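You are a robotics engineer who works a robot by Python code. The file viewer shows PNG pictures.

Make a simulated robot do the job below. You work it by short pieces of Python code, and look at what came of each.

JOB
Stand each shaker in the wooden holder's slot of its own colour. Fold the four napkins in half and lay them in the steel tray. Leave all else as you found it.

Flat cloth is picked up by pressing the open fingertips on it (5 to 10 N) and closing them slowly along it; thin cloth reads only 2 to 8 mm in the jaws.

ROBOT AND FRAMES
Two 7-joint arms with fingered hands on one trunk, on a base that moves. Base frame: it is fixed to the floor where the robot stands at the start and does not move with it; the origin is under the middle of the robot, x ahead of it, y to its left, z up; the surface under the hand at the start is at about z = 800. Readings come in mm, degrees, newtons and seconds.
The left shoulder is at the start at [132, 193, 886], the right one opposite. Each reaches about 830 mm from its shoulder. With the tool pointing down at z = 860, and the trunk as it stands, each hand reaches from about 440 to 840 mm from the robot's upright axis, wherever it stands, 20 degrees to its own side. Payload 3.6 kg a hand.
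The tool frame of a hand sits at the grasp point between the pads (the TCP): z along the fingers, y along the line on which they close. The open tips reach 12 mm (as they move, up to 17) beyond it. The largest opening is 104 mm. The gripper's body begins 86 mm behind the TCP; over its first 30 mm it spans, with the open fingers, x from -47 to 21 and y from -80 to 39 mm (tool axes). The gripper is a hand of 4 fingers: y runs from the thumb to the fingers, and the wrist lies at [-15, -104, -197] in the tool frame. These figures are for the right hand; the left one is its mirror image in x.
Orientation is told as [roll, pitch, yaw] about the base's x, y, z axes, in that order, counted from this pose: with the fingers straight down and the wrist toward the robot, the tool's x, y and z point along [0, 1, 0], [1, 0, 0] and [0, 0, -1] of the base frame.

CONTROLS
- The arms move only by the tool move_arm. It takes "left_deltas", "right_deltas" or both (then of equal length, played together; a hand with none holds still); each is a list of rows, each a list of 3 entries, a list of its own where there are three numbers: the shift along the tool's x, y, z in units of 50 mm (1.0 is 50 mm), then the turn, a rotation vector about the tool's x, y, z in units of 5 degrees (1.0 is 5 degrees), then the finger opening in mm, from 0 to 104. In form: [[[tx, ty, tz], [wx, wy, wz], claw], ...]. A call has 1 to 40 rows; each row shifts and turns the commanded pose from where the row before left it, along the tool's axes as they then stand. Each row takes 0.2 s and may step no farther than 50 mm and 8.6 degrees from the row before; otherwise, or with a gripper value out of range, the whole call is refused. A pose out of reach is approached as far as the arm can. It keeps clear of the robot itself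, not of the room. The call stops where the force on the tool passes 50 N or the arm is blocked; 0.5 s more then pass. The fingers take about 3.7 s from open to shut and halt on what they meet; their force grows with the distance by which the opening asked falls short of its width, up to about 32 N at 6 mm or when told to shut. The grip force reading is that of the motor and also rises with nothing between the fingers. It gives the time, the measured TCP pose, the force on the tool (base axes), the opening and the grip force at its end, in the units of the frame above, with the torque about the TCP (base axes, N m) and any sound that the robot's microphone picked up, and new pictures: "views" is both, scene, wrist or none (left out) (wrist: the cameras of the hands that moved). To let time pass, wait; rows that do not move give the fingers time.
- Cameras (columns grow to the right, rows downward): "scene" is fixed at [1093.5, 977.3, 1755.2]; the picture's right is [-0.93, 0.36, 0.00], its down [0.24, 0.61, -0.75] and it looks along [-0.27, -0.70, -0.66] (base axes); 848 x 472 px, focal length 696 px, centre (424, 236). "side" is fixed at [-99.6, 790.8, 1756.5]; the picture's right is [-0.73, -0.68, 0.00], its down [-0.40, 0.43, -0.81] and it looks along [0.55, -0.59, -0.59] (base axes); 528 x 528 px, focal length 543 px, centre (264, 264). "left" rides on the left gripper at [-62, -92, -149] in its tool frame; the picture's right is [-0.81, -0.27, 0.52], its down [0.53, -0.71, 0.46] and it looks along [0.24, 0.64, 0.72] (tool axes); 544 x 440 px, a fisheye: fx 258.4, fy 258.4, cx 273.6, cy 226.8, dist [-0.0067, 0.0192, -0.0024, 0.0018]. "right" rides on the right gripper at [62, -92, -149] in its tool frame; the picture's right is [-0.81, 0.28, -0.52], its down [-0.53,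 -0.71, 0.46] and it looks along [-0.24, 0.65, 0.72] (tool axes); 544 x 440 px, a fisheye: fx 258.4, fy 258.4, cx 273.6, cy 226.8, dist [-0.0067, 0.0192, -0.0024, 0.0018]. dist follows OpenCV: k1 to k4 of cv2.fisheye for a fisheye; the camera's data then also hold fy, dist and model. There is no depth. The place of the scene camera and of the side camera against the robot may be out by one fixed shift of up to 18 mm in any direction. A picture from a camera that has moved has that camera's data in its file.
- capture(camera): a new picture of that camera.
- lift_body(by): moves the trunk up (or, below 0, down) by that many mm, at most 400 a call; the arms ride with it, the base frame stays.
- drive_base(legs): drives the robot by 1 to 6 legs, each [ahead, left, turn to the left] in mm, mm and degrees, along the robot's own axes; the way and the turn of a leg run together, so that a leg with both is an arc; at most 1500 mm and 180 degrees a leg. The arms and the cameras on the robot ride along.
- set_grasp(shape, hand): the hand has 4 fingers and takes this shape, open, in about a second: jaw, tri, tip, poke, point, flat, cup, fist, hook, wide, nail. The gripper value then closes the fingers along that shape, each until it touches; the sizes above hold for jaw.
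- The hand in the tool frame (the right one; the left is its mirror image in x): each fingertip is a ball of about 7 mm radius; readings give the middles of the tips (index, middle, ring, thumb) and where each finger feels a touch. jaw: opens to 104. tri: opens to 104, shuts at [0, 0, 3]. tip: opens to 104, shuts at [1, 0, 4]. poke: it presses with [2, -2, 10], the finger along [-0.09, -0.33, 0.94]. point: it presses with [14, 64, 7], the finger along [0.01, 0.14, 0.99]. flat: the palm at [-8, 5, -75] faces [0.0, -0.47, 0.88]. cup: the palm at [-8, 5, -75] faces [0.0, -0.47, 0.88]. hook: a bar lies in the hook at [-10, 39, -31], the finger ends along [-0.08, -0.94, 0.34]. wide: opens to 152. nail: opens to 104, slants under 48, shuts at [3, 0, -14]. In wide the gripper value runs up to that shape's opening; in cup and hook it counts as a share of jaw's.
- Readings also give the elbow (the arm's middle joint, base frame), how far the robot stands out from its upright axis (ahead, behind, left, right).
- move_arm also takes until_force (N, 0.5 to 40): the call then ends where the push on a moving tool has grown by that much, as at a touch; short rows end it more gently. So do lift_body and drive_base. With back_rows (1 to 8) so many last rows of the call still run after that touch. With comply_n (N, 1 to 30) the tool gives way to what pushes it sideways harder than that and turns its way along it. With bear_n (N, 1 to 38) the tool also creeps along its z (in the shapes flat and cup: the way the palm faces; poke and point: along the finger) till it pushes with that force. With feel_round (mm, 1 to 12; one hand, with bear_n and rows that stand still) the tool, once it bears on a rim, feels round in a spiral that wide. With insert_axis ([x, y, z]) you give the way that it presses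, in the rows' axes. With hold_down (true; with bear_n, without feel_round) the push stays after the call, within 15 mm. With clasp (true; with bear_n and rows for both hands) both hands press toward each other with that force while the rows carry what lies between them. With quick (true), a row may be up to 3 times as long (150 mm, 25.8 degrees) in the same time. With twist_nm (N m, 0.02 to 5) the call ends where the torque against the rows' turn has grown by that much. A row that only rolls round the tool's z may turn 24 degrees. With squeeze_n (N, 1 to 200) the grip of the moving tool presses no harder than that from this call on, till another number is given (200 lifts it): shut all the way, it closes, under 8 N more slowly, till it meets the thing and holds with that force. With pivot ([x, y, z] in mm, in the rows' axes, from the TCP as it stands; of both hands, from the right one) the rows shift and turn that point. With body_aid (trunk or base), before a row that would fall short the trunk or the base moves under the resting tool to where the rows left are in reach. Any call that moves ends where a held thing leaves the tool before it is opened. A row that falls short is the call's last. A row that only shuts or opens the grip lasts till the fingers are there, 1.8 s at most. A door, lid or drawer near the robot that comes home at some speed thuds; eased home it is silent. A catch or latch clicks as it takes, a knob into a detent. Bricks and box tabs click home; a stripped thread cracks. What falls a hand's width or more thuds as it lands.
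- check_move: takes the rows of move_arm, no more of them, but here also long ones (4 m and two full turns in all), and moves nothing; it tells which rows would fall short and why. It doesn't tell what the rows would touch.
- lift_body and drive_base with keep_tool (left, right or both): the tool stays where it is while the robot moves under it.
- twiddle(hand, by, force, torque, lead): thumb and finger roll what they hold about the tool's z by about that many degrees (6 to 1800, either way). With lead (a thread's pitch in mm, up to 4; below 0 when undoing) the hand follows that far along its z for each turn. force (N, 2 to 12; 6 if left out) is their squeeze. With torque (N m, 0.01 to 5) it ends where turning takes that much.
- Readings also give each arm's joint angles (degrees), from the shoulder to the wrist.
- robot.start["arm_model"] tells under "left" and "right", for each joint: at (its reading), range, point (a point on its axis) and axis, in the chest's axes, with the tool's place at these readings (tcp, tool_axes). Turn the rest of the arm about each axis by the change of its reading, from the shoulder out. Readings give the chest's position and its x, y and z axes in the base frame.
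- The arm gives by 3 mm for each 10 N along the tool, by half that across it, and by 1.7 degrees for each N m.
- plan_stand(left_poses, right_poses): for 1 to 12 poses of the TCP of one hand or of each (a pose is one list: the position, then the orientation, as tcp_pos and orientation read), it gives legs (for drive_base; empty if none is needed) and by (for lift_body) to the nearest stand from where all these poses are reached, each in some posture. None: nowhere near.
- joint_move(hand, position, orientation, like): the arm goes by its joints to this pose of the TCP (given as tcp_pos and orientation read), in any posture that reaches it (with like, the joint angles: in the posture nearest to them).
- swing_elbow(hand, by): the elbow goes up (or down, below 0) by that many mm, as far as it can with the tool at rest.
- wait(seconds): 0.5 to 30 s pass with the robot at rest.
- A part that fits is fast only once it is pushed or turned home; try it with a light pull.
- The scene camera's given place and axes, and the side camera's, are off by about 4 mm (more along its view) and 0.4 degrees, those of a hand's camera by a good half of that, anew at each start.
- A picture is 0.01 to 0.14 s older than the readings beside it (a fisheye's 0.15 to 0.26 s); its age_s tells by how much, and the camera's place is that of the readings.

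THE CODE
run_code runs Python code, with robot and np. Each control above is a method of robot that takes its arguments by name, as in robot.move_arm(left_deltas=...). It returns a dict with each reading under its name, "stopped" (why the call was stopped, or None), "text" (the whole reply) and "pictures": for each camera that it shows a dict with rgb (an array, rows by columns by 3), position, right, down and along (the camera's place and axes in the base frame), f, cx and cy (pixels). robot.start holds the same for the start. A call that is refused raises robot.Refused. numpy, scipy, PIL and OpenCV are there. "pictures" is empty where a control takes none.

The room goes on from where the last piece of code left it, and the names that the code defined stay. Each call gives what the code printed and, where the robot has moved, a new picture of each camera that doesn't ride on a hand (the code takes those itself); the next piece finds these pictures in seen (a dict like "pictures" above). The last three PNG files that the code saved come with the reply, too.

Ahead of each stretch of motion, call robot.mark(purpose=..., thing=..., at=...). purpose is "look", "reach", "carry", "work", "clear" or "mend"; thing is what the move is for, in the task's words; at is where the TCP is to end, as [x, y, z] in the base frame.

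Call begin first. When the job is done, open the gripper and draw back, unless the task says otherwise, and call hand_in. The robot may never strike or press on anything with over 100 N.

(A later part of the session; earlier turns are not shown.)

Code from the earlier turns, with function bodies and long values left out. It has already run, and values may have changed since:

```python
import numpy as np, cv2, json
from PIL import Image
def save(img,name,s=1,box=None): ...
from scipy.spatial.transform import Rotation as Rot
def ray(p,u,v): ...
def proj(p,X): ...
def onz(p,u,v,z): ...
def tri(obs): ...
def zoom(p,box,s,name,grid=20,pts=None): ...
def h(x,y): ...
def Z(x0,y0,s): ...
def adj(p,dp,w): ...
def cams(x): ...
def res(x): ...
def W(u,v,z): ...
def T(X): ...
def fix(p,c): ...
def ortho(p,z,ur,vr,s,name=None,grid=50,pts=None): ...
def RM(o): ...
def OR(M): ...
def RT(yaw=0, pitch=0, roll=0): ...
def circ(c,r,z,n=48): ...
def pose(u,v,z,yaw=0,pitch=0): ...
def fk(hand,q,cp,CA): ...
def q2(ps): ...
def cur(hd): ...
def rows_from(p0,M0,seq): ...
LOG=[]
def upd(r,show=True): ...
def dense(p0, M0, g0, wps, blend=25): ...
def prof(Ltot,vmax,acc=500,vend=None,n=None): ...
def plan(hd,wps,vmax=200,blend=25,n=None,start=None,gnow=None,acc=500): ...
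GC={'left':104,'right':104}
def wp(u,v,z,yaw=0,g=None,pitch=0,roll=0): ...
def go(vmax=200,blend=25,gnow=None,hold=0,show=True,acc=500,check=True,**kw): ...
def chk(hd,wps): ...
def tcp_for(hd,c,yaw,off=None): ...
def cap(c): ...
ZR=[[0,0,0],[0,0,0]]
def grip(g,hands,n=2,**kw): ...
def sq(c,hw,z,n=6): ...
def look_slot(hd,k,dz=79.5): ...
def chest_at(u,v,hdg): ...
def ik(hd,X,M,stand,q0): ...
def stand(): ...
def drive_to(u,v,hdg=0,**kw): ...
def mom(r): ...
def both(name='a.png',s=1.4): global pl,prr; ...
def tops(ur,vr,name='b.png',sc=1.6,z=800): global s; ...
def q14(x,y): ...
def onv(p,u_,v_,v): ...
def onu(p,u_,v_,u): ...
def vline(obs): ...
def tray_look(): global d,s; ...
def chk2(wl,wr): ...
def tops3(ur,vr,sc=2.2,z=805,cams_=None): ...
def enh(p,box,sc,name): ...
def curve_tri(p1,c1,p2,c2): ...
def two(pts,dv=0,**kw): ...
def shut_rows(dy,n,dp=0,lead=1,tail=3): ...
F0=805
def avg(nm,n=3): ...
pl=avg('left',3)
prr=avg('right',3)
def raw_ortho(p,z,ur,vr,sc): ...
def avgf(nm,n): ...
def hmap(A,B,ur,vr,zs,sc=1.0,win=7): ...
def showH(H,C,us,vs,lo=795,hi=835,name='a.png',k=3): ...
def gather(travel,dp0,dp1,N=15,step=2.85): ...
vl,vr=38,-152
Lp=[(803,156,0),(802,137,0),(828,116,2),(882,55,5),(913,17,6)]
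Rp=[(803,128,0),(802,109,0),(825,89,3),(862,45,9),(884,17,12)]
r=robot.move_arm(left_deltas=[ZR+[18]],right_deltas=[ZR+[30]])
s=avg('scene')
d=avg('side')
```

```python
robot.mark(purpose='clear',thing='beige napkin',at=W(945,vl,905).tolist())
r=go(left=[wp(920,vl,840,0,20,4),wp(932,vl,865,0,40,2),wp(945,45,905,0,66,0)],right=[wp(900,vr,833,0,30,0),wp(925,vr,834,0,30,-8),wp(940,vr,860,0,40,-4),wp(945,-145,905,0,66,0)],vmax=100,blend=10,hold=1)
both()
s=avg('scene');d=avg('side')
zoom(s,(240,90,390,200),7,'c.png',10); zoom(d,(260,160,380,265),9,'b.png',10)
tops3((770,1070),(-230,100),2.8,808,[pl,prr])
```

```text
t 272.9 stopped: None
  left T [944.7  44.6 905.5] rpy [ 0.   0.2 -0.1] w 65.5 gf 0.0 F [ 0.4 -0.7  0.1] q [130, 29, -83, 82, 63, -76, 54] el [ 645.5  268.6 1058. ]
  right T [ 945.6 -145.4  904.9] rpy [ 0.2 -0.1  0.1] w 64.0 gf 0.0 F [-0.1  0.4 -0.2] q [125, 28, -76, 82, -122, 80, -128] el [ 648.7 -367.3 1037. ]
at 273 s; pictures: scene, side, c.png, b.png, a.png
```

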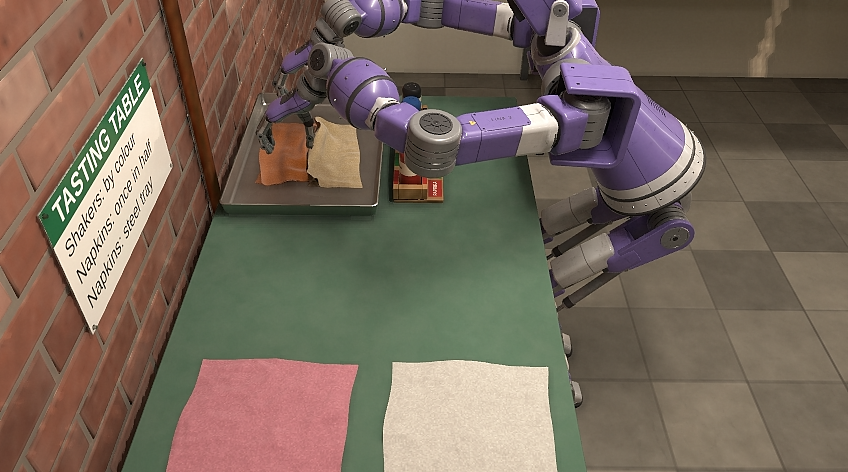

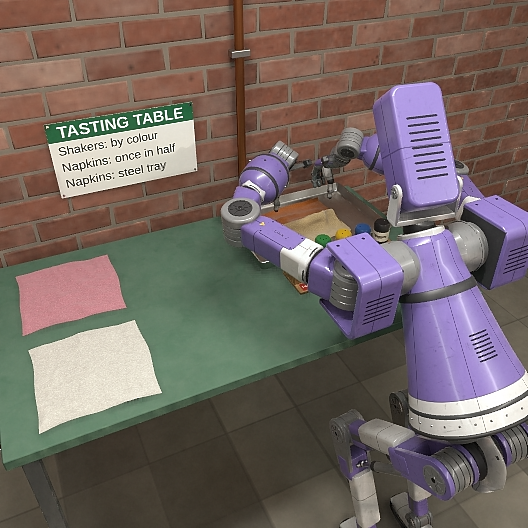

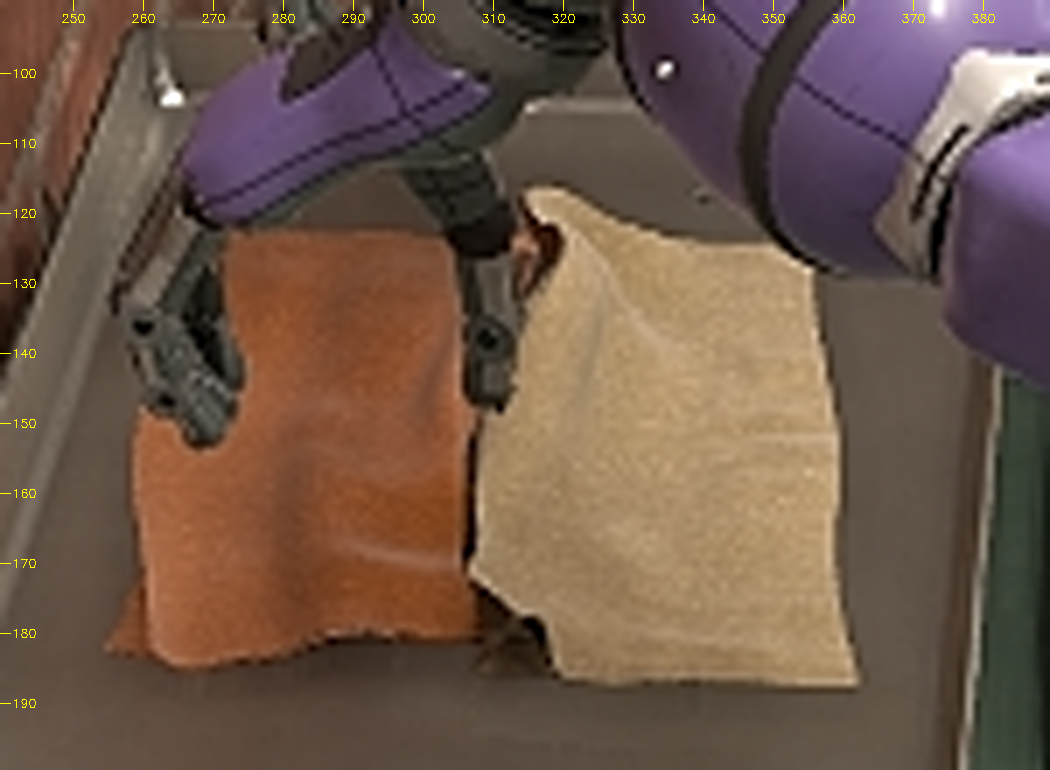

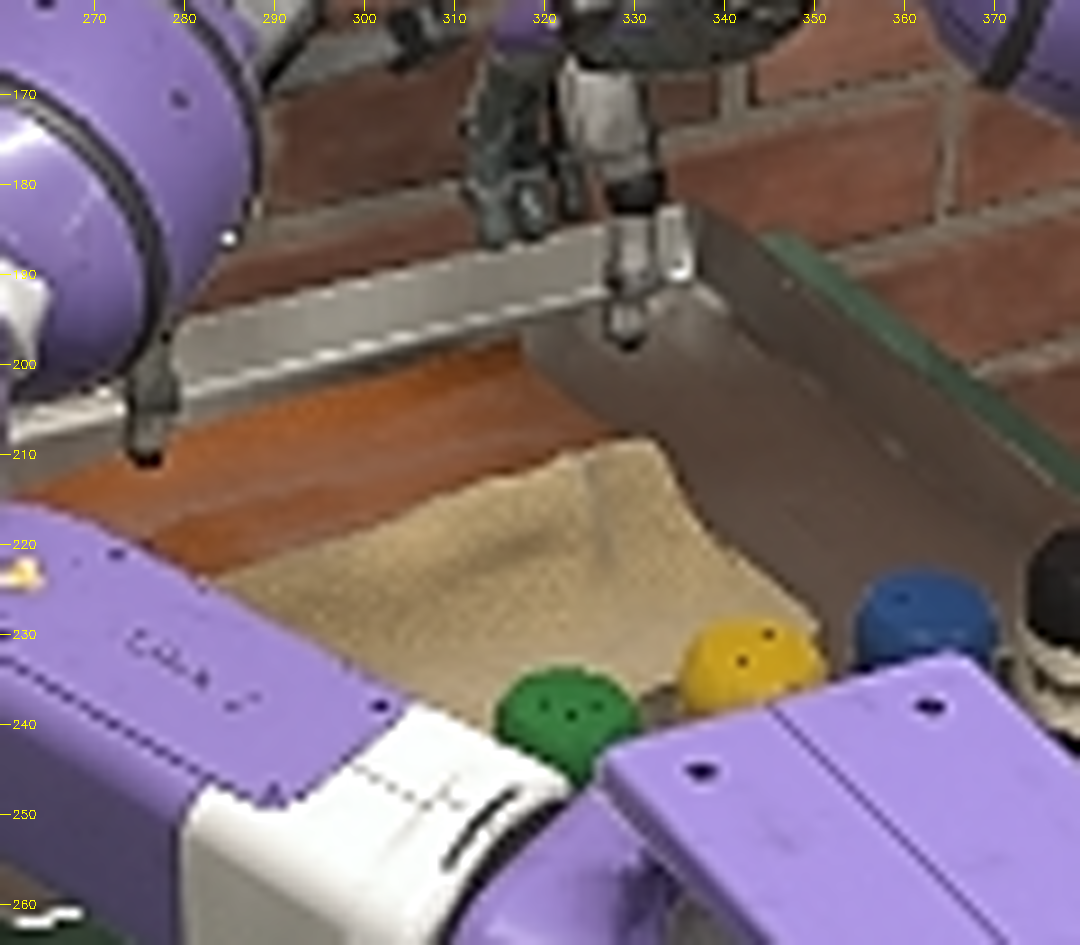

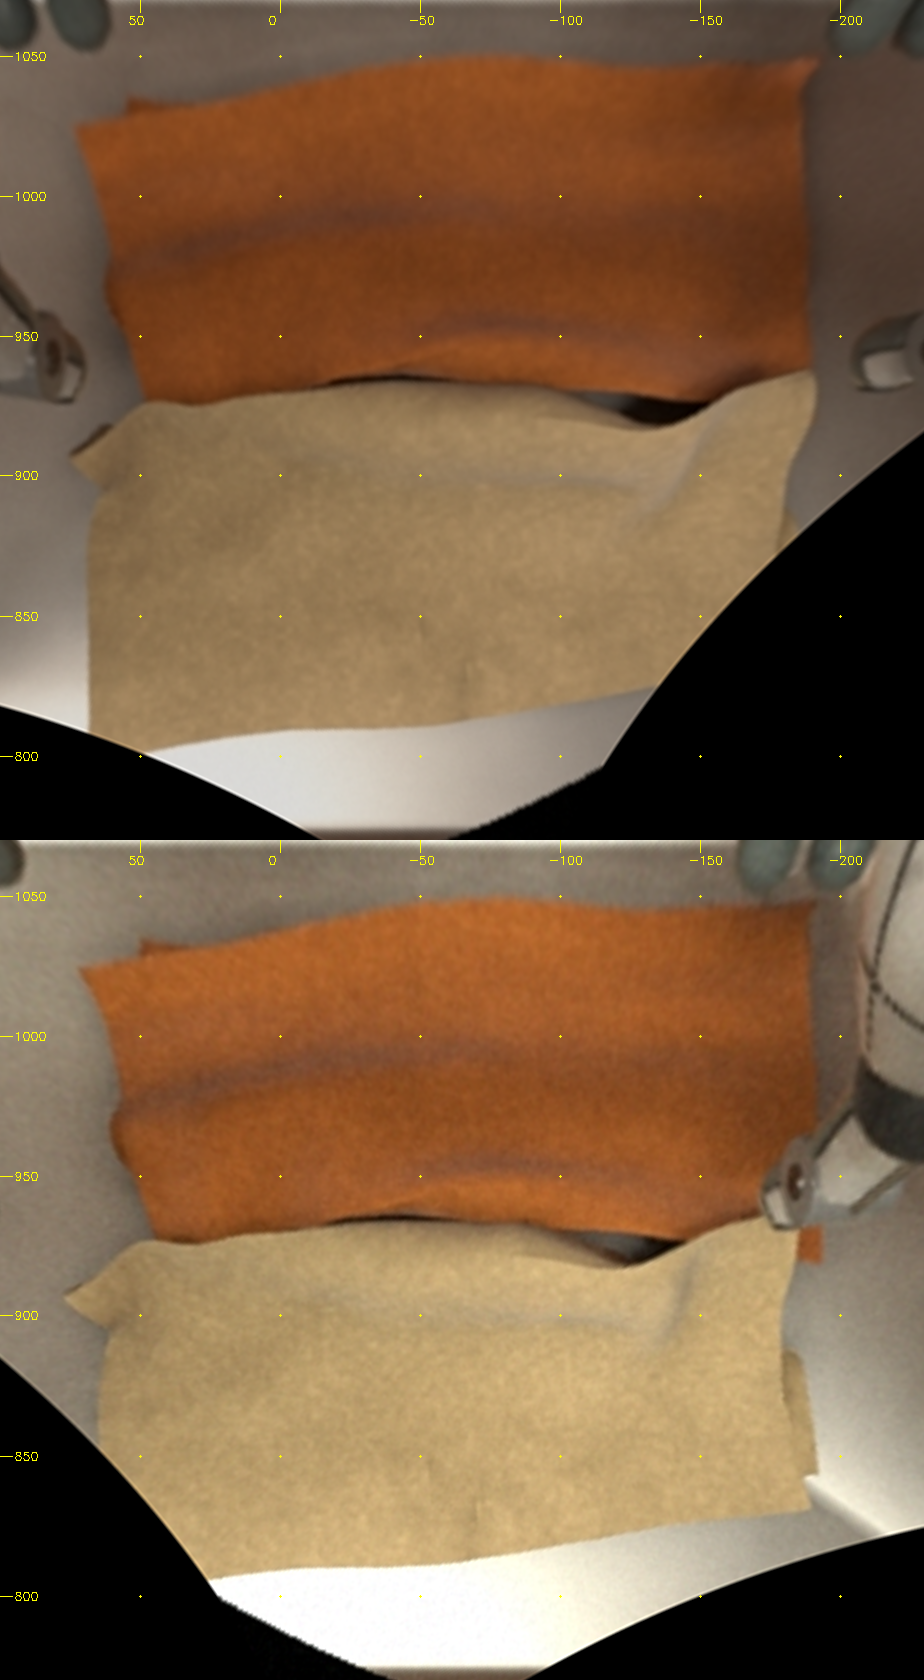

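```python
X,e=tri([(s,317,116.5),(d,331.5,208.5)]); print(T(X),e)
print(onv(s,317,116.5,-178), onv(s,306.5,171,45), onv(s,317,178,68))
zoom(pl,(380,130,544,300),6,'a.png',20); zoom(prr,(170,240,330,400),6,'b.png',20)
```

```text
[ 925.2 -167.1  836.4] [[-0.0, 0.3], [0.1, -0.1]]
[ 926.9 -178.   830.4] [924.   45.  827.6] [898.1  68.  825.8]
at 273 s; pictures: a.png, b.png
```

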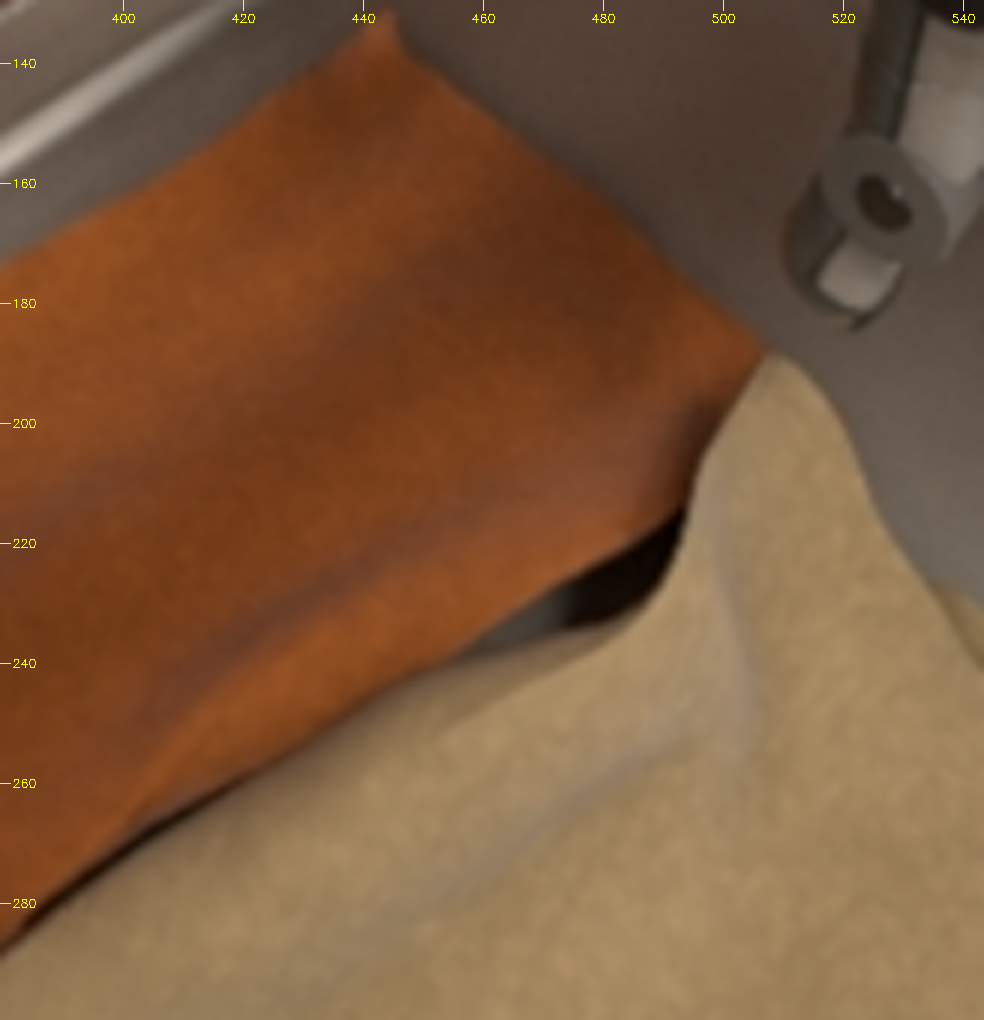

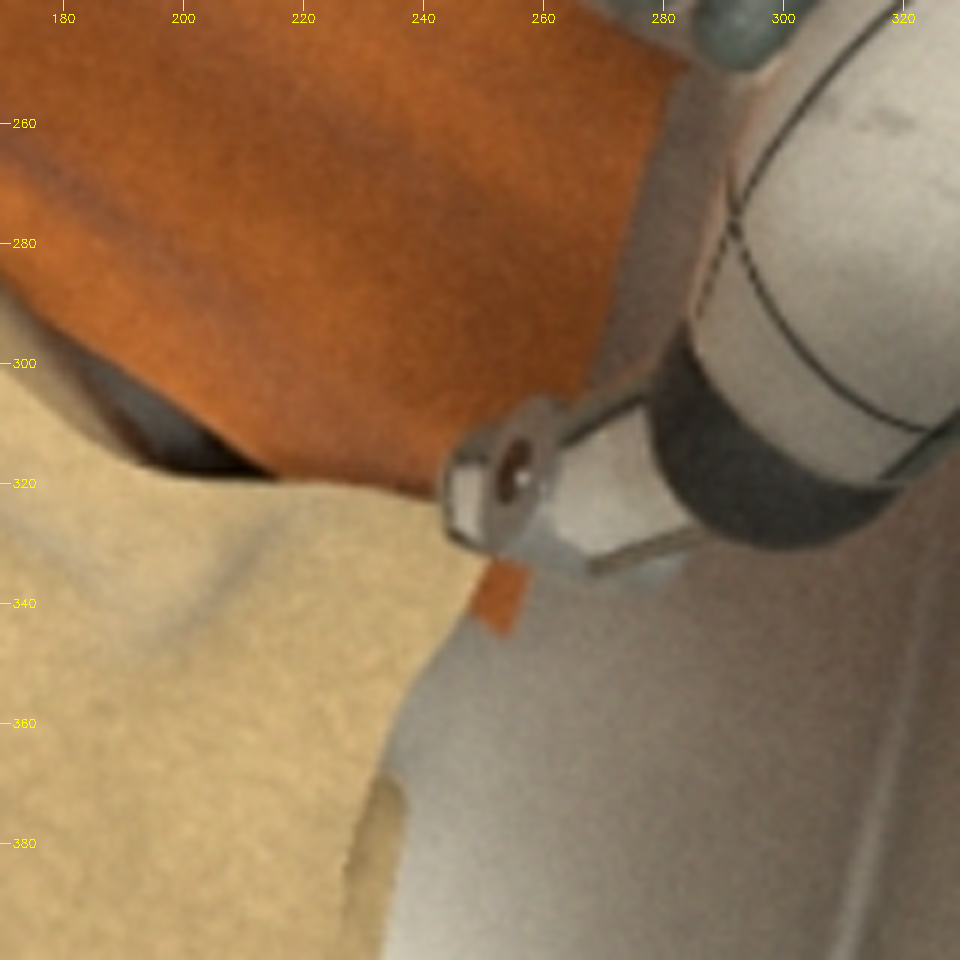

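```python
robot.mark(purpose='reach',thing='pink napkin',at=W(882,775,905).tolist())
r=drive_to(203,677,0)
both('c.png')
s=avg('scene'); d=avg('side')
tops3((750,1070),(520,845),2.4,801,[pl,prr])
Image.fromarray(ortho(d,801,(750,1070),(520,845),2.4)).save('b.png')
```

```text
t 279.7 stopped: None
  left T [879.7 767.1 905.3] rpy [ 0.   0.3 -0.2] w 65.7 gf 0.1 F [ 0.2 -0.3 -0.2] q [130, 29, -84, 82, 63, -76, 54] el [ 580.9  991.1 1058. ]
  right T [880.2 576.8 904.8] rpy [ 0.2 -0.1  0. ] w 64.2 gf 0.0 F [-0.4  0.  -0.1] q [125, 29, -76, 82, -122, 80, -128] el [ 583.1  354.9 1037. ]
stand [201.6 672.2   0.2] [750.0, 290.0, 390.0, 390.0]
at 280 s; pictures: scene, side, c.png, a.png, b.png
```

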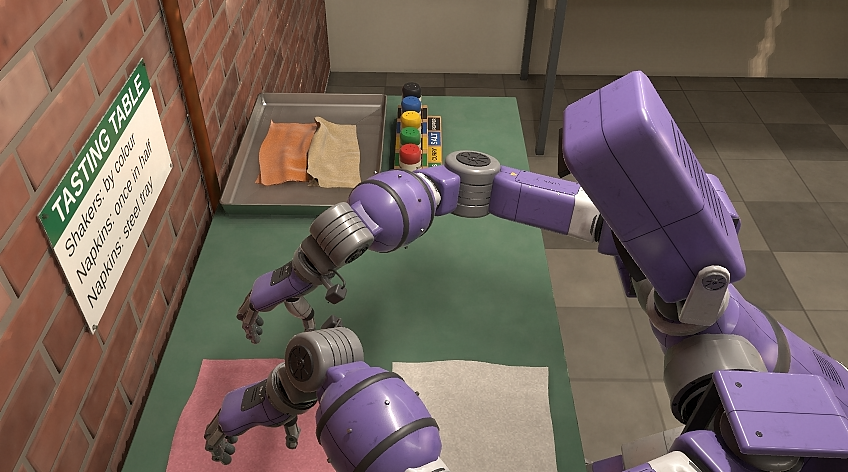

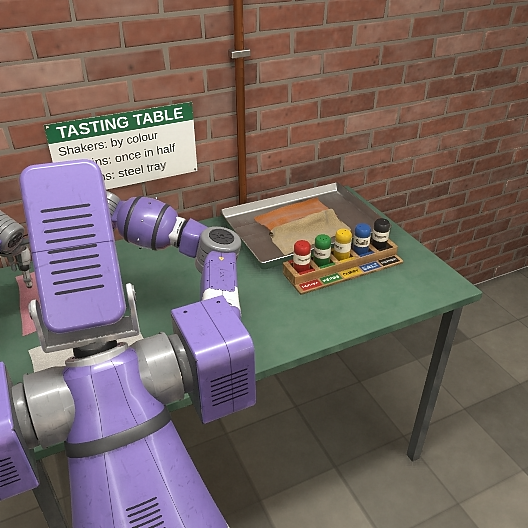

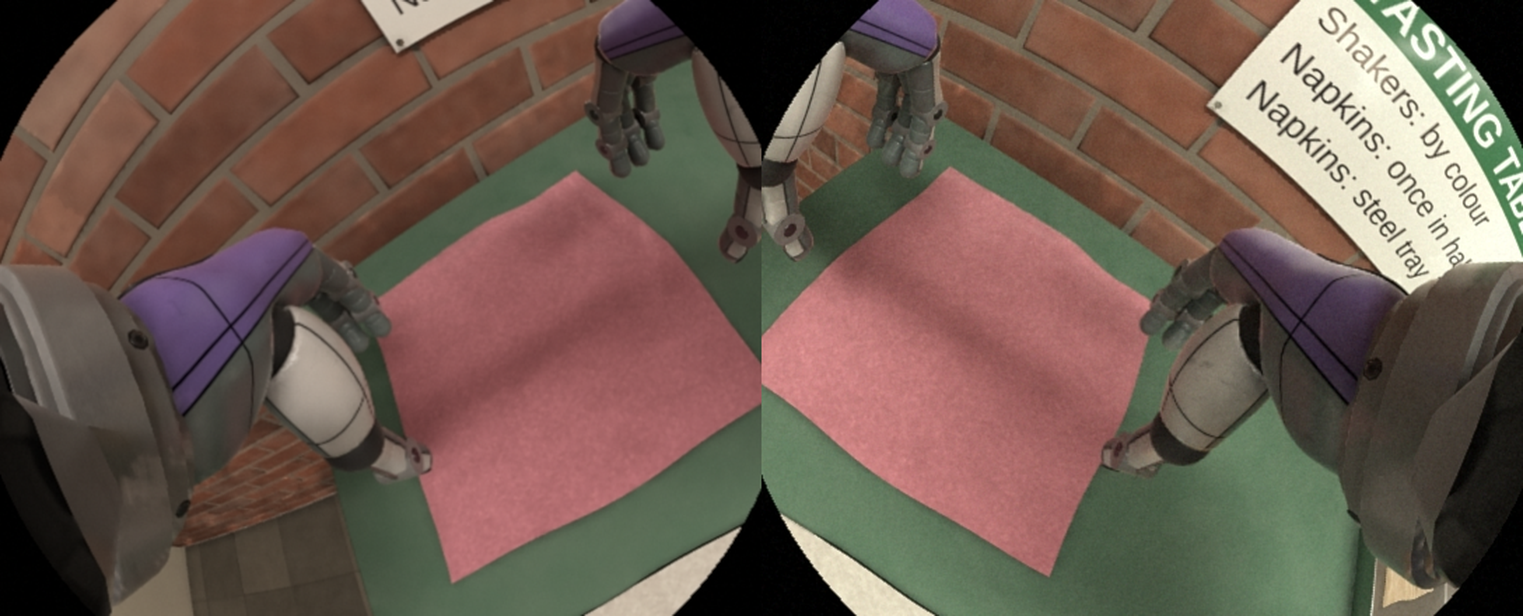

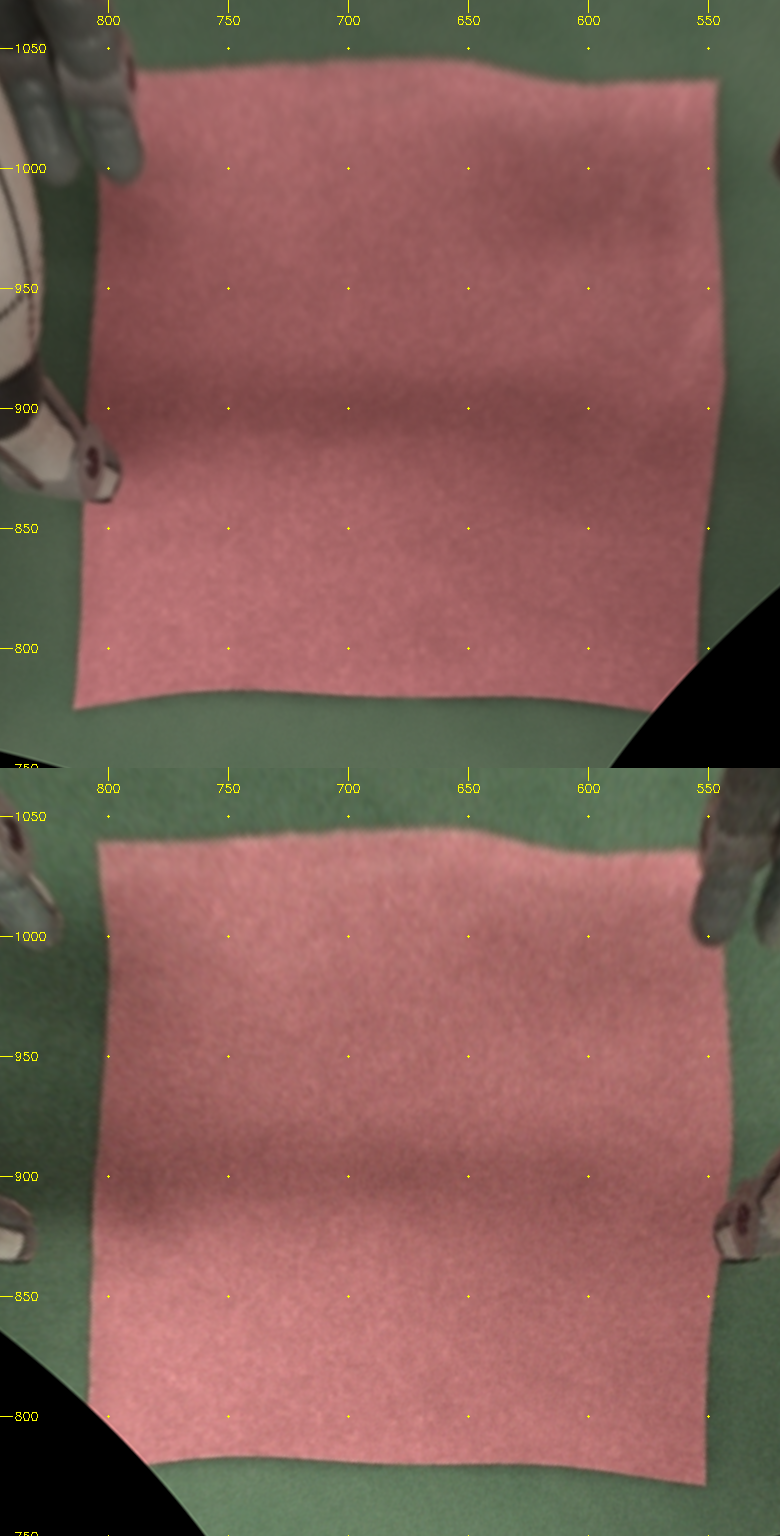

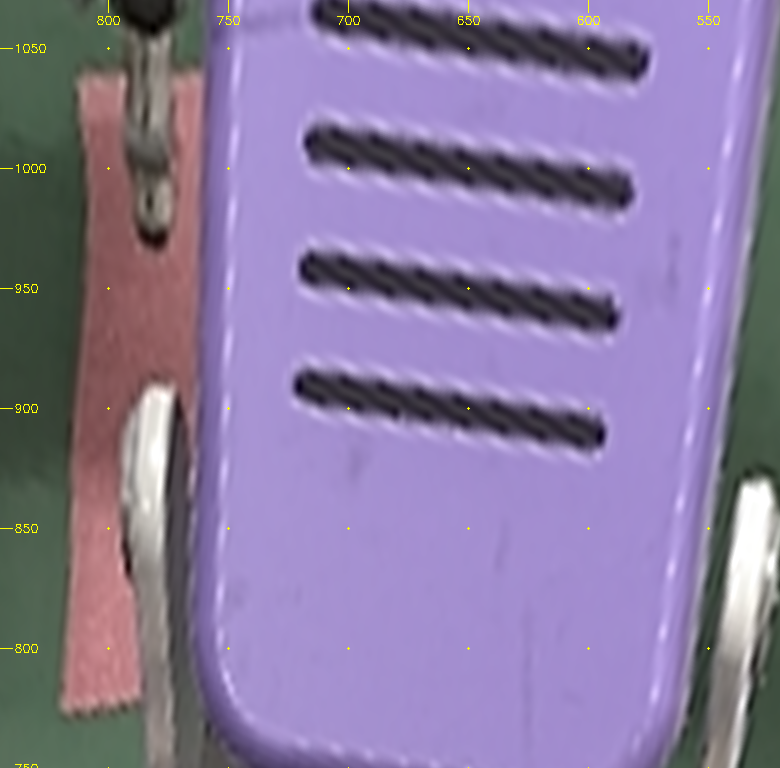

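```python
vl,vr=768.5,580.5
robot.mark(purpose='reach',thing='pink napkin',at=W(909.5,vl,812).tolist())
r=go(left=[wp(908,vl,845,0,66,0.1),wp(909.5,vl,815,0,66,0.1)],right=[wp(903,vr,845,0,66,0.1),wp(904.5,vr,815.5,0,66,0.1)],vmax=130,blend=15)
r=upd(robot.move_arm(left_deltas=[ZR+[66]]*4,right_deltas=[ZR+[66]]*4,bear_n=7))
mom(r)
both('c.png')
tops3((750,1070),(520,845),2.4,801,[pl,prr])
```

```text
t 281.3 stopped: None
  left T [909.1 768.8 814.6] rpy [ 0.1  0.2 -0.2] w 65.7 gf 0.0 F [ 0.4 -0.5  0.3] q [122, 26, -87, 73, 58, -66, 53] el [ 588.3  974.7 1016. ]
  right T [904.8 580.9 815.3] rpy [ 0.2 -0.1  0. ] w 64.2 gf 0.1 F [-0.3  0.2  0. ] q [117, 26, -79, 75, -128, 70, -128] el [586.8 370.3 995. ]
t 282.4 stopped: None
  left T [909.5 768.8 812. ] rpy [ 0.1 -0.3 -0.1] w 65.7 gf 0.1 F [ 0.9 -0.1  7.4] q [121, 26, -87, 73, 56, -65, 54] el [ 587.9  975.7 1014. ]
  right T [904.6 581.  812.5] rpy [ 0.2 -0.3 -0.1] w 64.4 gf 0.1 F [-0.3 -0.4  6.3] q [117, 26, -80, 75, -128, 70, -128] el [586.5 371.2 994. ]
   left Fz 7.4 Mu,Mv [0.126, 0.006] touch None tips [[-6.3, 40.0, 3.7], [10.4, 39.6, 4.0], [27.2, 39.9, -0.2], [0.3, -41.0, 3.5]]
   right Fz 6.3 Mu,Mv [-0.121, -0.186] touch None tips [[6.1, 39.9, 4.1], [-11.2, 40.0, 3.9], [-27.3, 40.8, 0.6], [0.2, -40.7, 2.8]]
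at 282 s; pictures: scene, side, c.png, a.png
```

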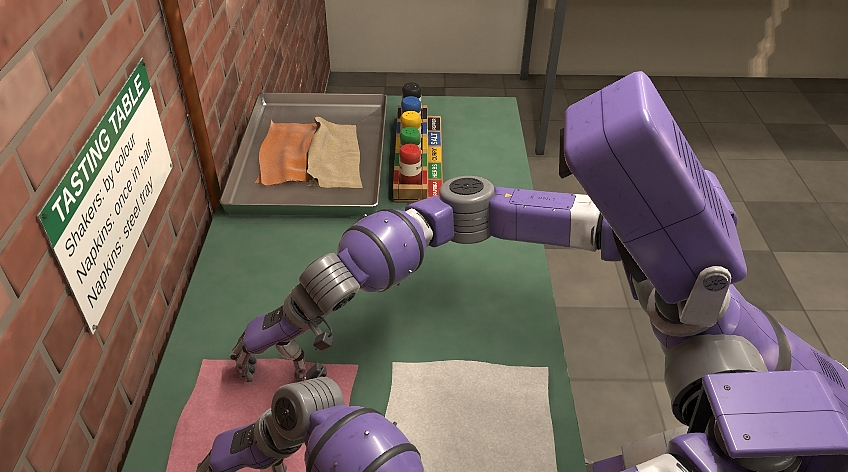

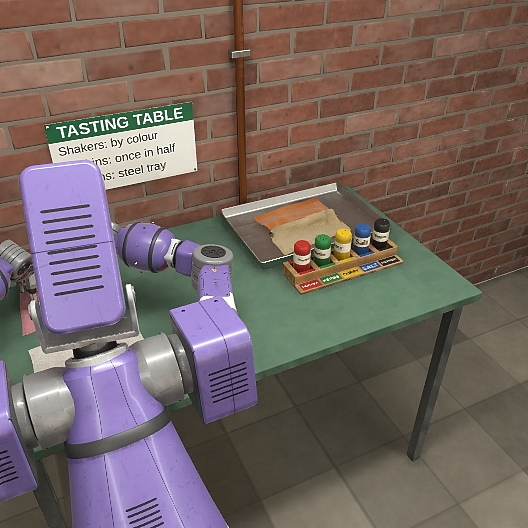

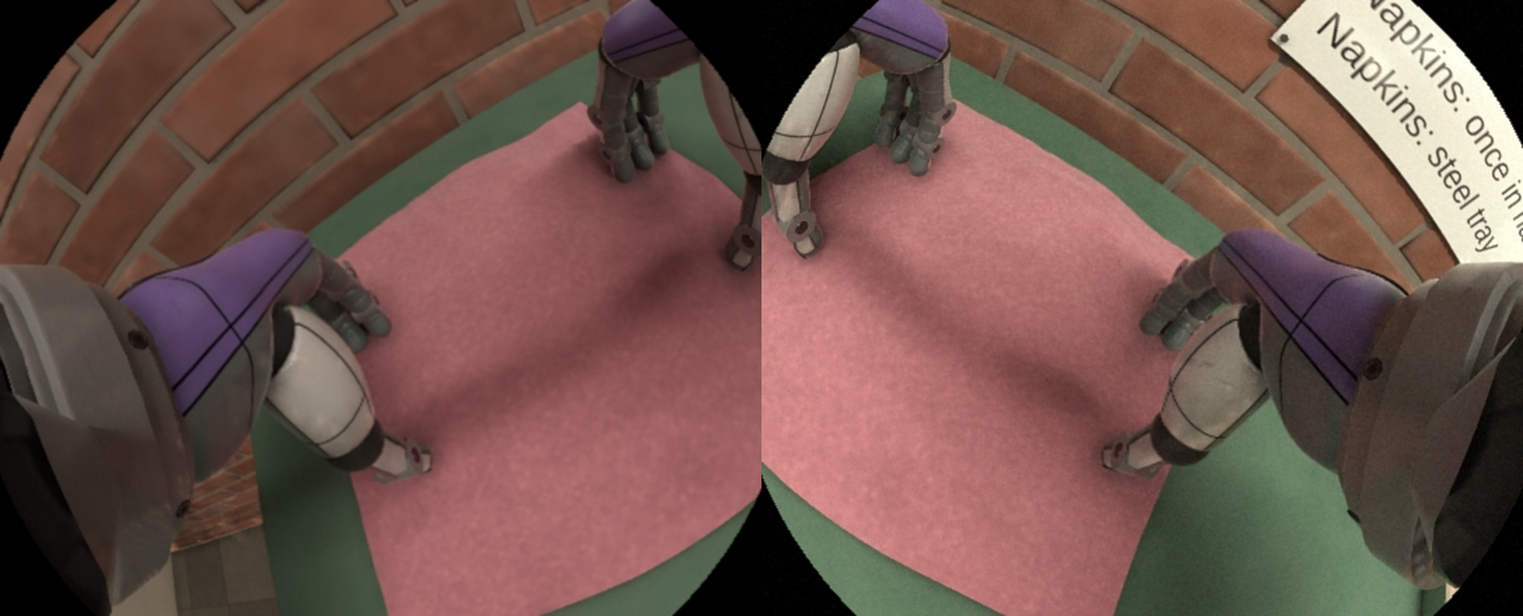

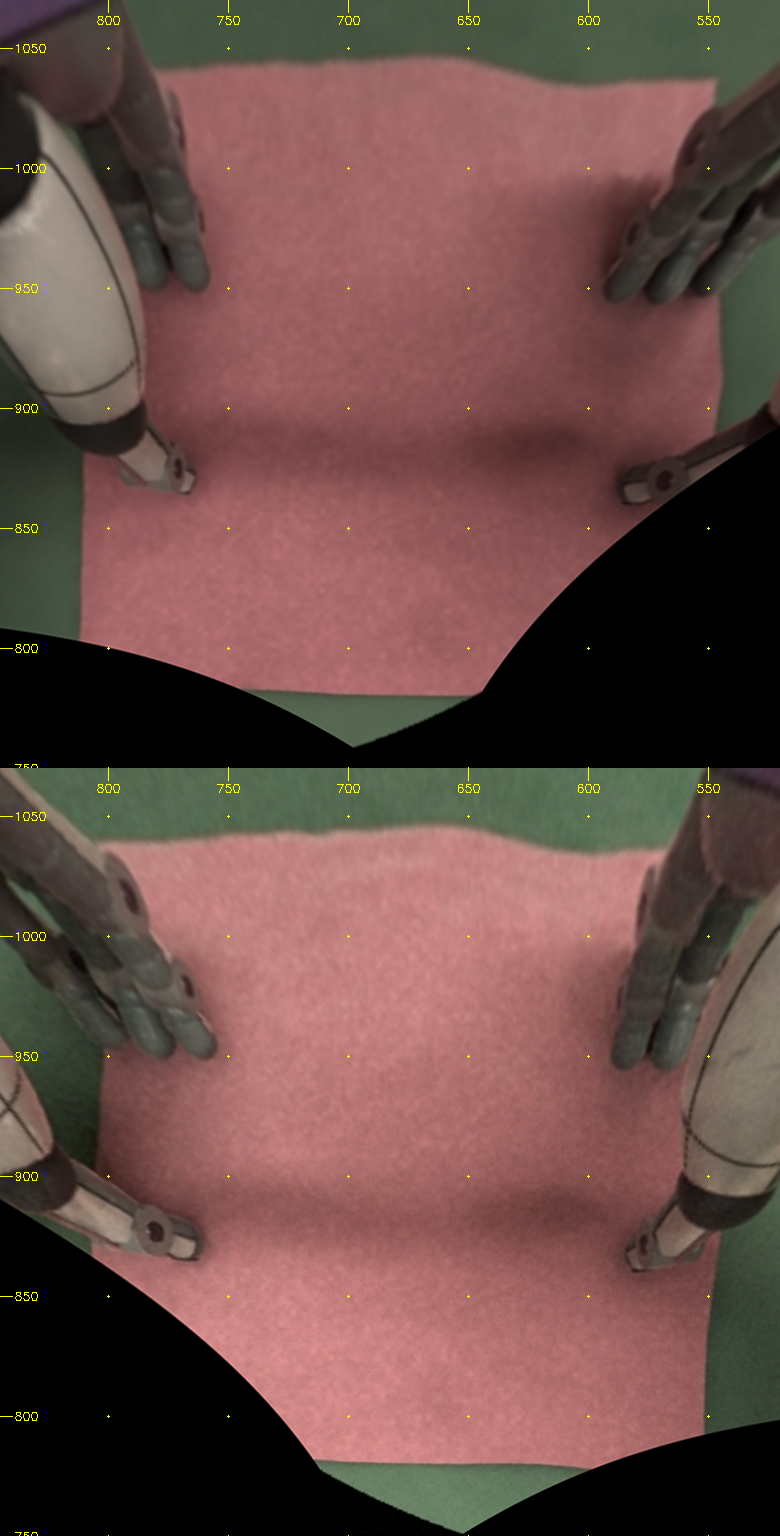

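```python
robot.mark(purpose='work',thing='pink napkin',at=W(864,vl,812).tolist())
def stroke(d,n,g,dp=0):
    return [[[0,-d/n/50,0],[dp/5 if i==0 else 0,0,0],g] for i in range(n)]
r=upd(robot.move_arm(left_deltas=stroke(24,4,66,0.2),right_deltas=stroke(24,4,66,-0.05),bear_n=7))
mom(r)
both('c.png')
tops3((750,1070),(520,845),2.4,801,[pl,prr])
```

```text
t 283.7 stopped: None
  left T [888.1 769.  812.3] rpy [ 0.  -0.5 -0.1] w 66.3 gf 0.0 F [ 5.2 -0.1  7.4] q [121, 29, -87, 81, 55, -68, 58] el [ 581.6  992.5 1012.9]
  right T [882.6 580.7 812.9] rpy [ 0.2 -0.6 -0.1] w 64.6 gf 0.1 F [5.4 0.2 8.6] q [116, 29, -80, 83, -130, 72, -123] el [579.4 353.4 992. ]
   left Fz 7.4 Mu,Mv [0.106, -0.023] touch None tips [[-6.3, 40.0, 3.7], [10.9, 40.6, 3.5], [27.2, 39.9, -0.2], [-0.2, -40.5, 3.0]]
   right Fz 8.6 Mu,Mv [-0.035, 0.201] touch None tips [[6.1, 39.9, 4.1], [-11.2, 41.0, 4.3], [-27.3, 40.8, 0.6], [1.2, -39.1, 2.8]]
at 284 s; pictures: scene, side, c.png, a.png
```

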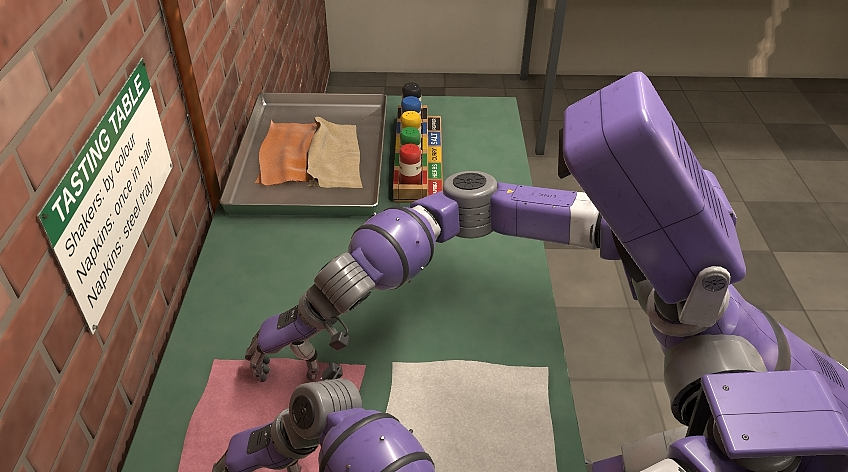

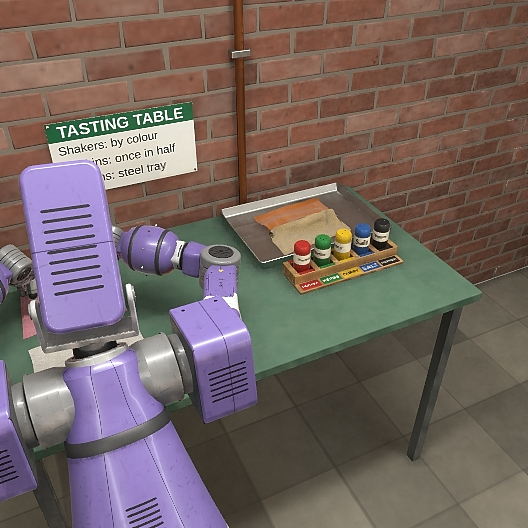

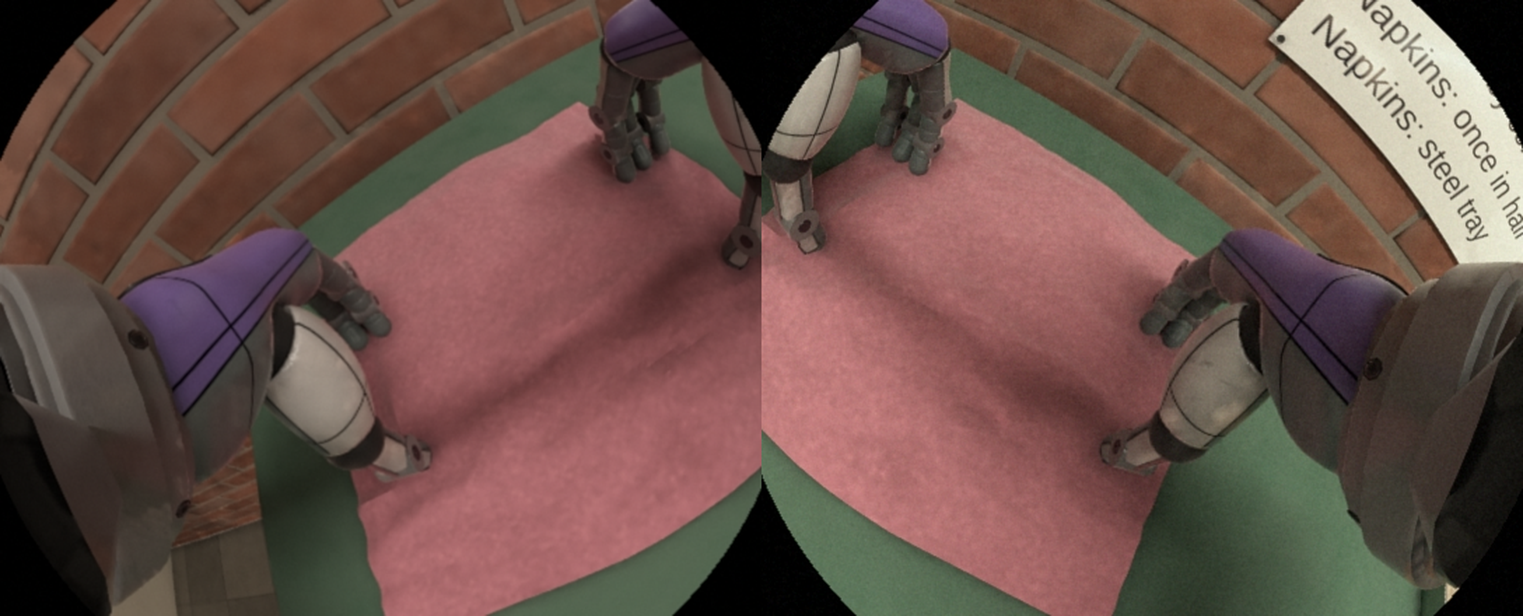

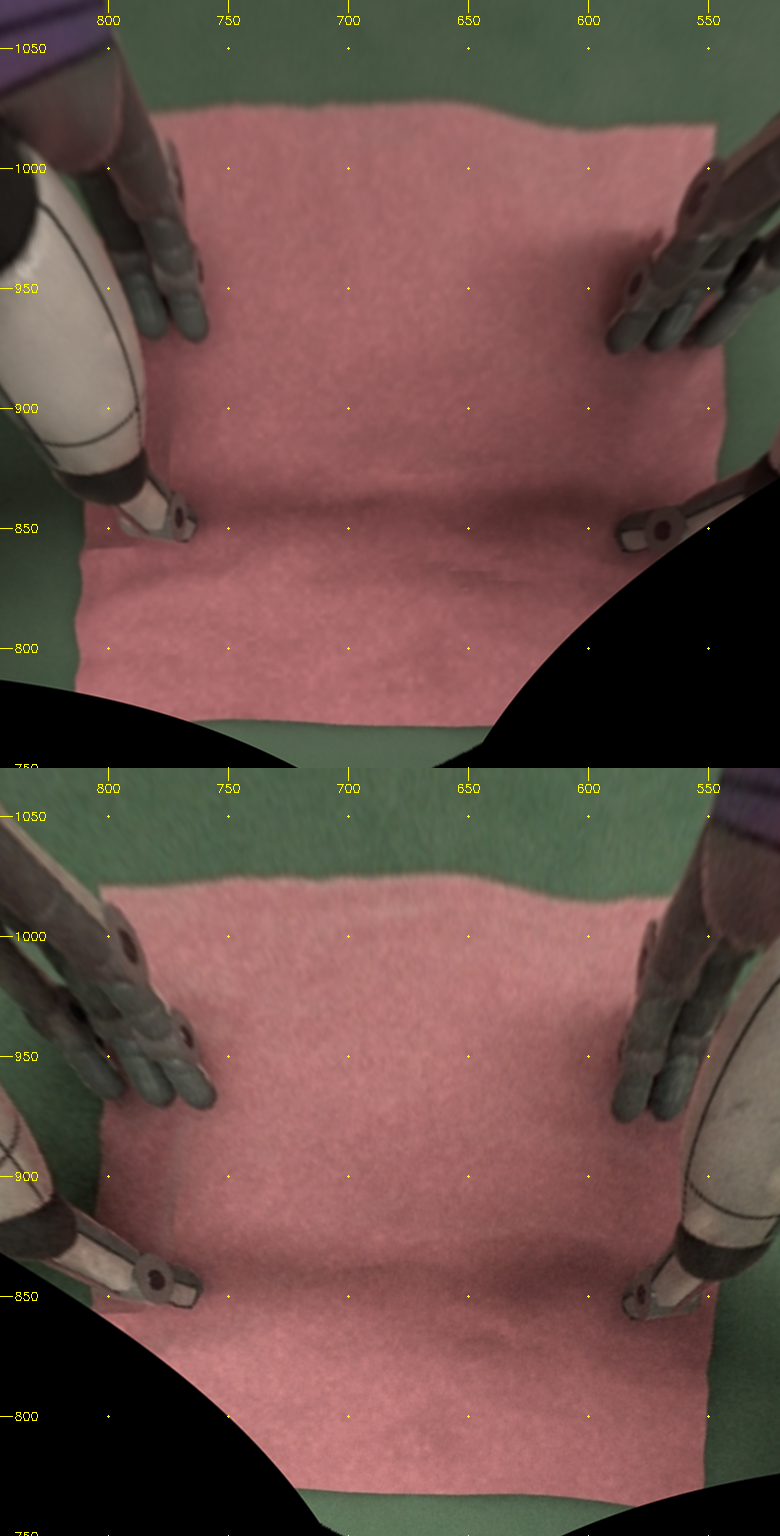

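```python
Rz=Rot.from_euler('z',21.2,degrees=True).as_matrix()
for L in LOG:
    if 'left_fingertips' in L and 69<L.get('time',0)<108:
        print(L['time'],'stop:',L['stopped'])
        for hd in('left','right'):
            tp=np.array(L[hd+'_fingertips']); print('   ',hd[0],T(L[hd+'_tcp_pos']),'p',L[hd+'_orientation'][1],'w',L[hd+'_width'],'gf',L[hd+'_gripper_force'],'F',T(L[hd+'_contact_force']),'Mv',round((Rz@np.array(L[hd+'_moment']))[1],2),'y',tp[:,1].tolist())
```

```text
69.2 stop: None
    l [588.4 457.4 817.3] p -1.3 w 49.8 gf 0.0 F [ 0.3 -0.1  0.1] Mv 0.04 y [32.2, 31.3, 32.9, -33.2]
    r [585.8 267.9 816.9] p -1.1 w 50.0 gf 0.0 F [-0.1  0.2  0.2] Mv -0.01 y [31.7, 31.9, 32.2, -33.5]
70.5 stop: None
    l [588.3 457.3 812.3] p -1.0 w 50.4 gf 0.0 F [0.5 0.2 7.3] Mv 0.3 y [32.2, 31.3, 32.9, -33.2]
    r [585.5 268.  812.9] p -0.9 w 50.2 gf 0.0 F [ 0.1 -0.1  6.5] Mv 0.23 y [31.7, 31.9, 32.2, -33.5]
72.0 stop: None
    l [588.8 457.6 812. ] p 0.0 w 50.4 gf 0.1 F [0.5 0.7 8.1] Mv -0.1 y [32.2, 31.3, 32.9, -33.2]
    r [586.4 267.8 812.8] p 0.2 w 49.8 gf 0.1 F [ 1.1 -0.5  7.7] Mv -0.07 y [31.7, 31.9, 32.2, -33.5]
73.1 stop: stopped in row 2 (left hand): the held thing left the tool; the commanded pose is now the measured one
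    l [588.8 457.  812.1] p -0.1 w 37.8 gf 0.3 F [-1.1  0.   3.1] Mv -0.01 y [26.8, 25.2, 28.3, -26.6]
    r [585.7 268.1 812.8] p 0.1 w 35.3 gf 0.1 F [-2.7 -0.1  5.4] Mv -0.03 y [23.6, 25.2, 28.5, -26.8]
75.0 stop: stopped in row 2 (left hand): the held thing left the tool; the commanded pose is now the measured one
    l [588.6 456.4 811.9] p -0.2 w 21.5 gf 0.0 F [-3.5  0.7  6.9] Mv -0.0 y [16.7, 18.5, 20.3, -17.8]
    r [584.6 268.7 812.7] p 0.1 w 25.5 gf 0.1 F [-3.3 -0.3  6.1] Mv -0.02 y [18.4, 19.8, 20.8, -21.2]
78.8 stop: None
    l [589.1 455.4 811.4] p -0.1 w 0.0 gf 30.0 F [-2.4 -2.1  8.6] Mv 0.05 y [0.8, -0.8, -0.2, 0.6]
    r [586.9 269.1 811.5] p -0.1 w 0.0 gf 30.2 F [1.2 2.3 5.7] Mv -0.0 y [-0.2, 1.7, 0.1, 3.7]
84.7 stop: None
    l [590.  456.3 846.3] p 0.0 w 0.0 gf 2.8 F [0.3 0.1 0. ] Mv 0.02 y [5.3, 1.3, 2.4, -1.9]
    r [586.4 268.  847.4] p 0.2 w 0.0 gf 3.0 F [-0.1 -0.1  0.2] Mv -0.0 y [2.7, 3.4, 3.3, 0.0]
89.2 stop: None
    l [575.6 455.1 818.4] p -0.1 w 99.8 gf 0.0 F [ 0.3 -0.2  0.2] Mv 0.05 y [57.0, 58.1, 58.9, -59.5]
    r [570.5 265.  818. ] p -0.3 w 97.3 gf 0.0 F [-0.2  0.2  0.1] Mv -0.02 y [57.0, 57.9, 57.5, -59.6]
90.5 stop: None
    l [576.  454.7 810.8] p -0.9 w 99.4 gf 0.1 F [-1.1  0.9 10.3] Mv -0.28 y [57.0, 58.1, 58.9, -59.5]
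    r [571.1 265.4 811.4] p -1.0 w 96.5 gf 0.0 F [-0.7 -0.2  8.3] Mv -0.13 y [57.0, 57.9, 57.5, -59.6]
91.4 stop: None
    l [575.3 454.3 811.4] p -0.8 w 75.6 gf 15.5 F [-2.  -0.4  9.9] Mv -0.16 y [36.5, 52.4, 34.9, -48.2]
    r [569.9 265.8 812.3] p -0.6 w 75.8 gf 29.9 F [-3.5  0.1 13.4] Mv 0.31 y [37.9, 49.5, 40.1, -44.6]
93.5 stop: None
    l [578.  454.6 811.2] p -1.1 w 18.4 gf 0.7 F [ 4.  -0.2  9.4] Mv -0.05 y [6.5, 18.9, 6.9, -16.2]
    r [572.2 265.3 812.7] p -0.5 w 55.3 gf 0.1 F [ 2.8  0.5 11.9] Mv 0.2 y [32.9, 32.2, 33.3, -36.8]
99.8 stop: None
    l [576.8 454.8 812.3] p -0.8 w 0.0 gf 30.1 F [2.2 0.6 7.7] Mv 0.02 y [4.9, 4.3, 1.2, -7.1]
    r [569.9 265.4 812.7] p -0.3 w 51.9 gf 0.1 F [-2.2 -0.3  8.2] Mv 0.23 y [32.9, 33.9, 33.3, -33.4]
100.4 stop: None
    l [576.8 454.8 812.3] p -0.8 w 0.0 gf 30.3 F [2.3 0.6 7.6] Mv 0.01 y [4.9, 4.3, 1.2, -7.1]
    r [570.1 265.5 812.6] p -0.2 w 52.1 gf 0.0 F [-2.7 -0.3  7.9] Mv 0.15 y [32.9, 33.9, 33.3, -33.4]
101.7 stop: None
    l [576.8 454.8 812.3] p -0.8 w 0.0 gf 30.1 F [2.4 0.8 7.8] Mv 0.04 y [4.9, 4.3, 1.2, -7.1]
    r [570.  265.4 812.3] p -0.6 w 52.4 gf 0.1 F [-1.3 -0.2  6.6] Mv -0.02 y [32.9, 33.9, 33.3, -33.9]
106.0 stop: None
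    l [576.9 454.8 812.3] p -0.8 w 0.0 gf 30.0 F [2.4 0.5 7.6] Mv 0.01 y [4.9, 4.3, 1.2, -7.1]
    r [570.7 265.5 812.6] p -0.7 w 0.0 gf 32.0 F [-1.3 -0.3  9.5] Mv -0.02 y [5.5, -1.1, 0.0, -4.0]
107.9 stop: None
    l [575.4 454.4 865.6] p 0.1 w 0.0 gf 30.0 F [ 0.  -0.1  0.1] Mv 0.03 y [4.9, 4.3, 0.9, -7.1]
    r [570.5 265.  865.9] p 0.2 w 0.0 gf 31.9 F [-0.3  0.2  0. ] Mv -0.01 y [7.5, -1.9, 0.0, -3.9]
at 284 s; pictures: none, as the robot has not moved
```

```python
robot.mark(purpose='work',thing='pink napkin',at=W(888,vl,812).tolist())
rl=[[[0,2.4/50,0],[-0.15/5,0,0],66]]+[ZR+[66]]*2
rr=[[[0,2.2/50,0],[0,0,0],66]]+[ZR+[66]]*2
r=upd(robot.move_arm(left_deltas=rl,right_deltas=rr,bear_n=5.5))
mom(r)
```

```text
t 285.0 stopped: None
  left T [888.7 768.5 811.8] rpy [ 0.  -0.4 -0.3] w 64.2 gf 0.1 F [ 2.  -1.3  4.4] q [121, 29, -87, 81, 55, -67, 58] el [ 581.8  991.5 1012. ]
  right T [881.8 581.2 812.5] rpy [ 0.2  0.1 -0.1] w 48.5 gf 2.3 F [-2.8  0.1  6.2] q [116, 29, -80, 82, -129, 72, -124] el [579.6 355.7 992. ]
   left Fz 4.4 Mu,Mv [0.125, -0.155] touch None tips [[-6.3, 40.0, 3.7], [11.2, 38.3, 3.2], [27.2, 39.9, -0.2], [0.0, -41.1, 2.3]]
   right Fz 6.2 Mu,Mv [-0.053, 0.054] touch [[10.8, 28.8, 12.1], None, None, None] tips [[6.2, 27.1, 3.9], [-11.2, 28.3, 3.1], [-26.6, 25.3, 0.1], [0.4, -34.8, 2.6]]
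at 285 s; pictures: scene, side
```

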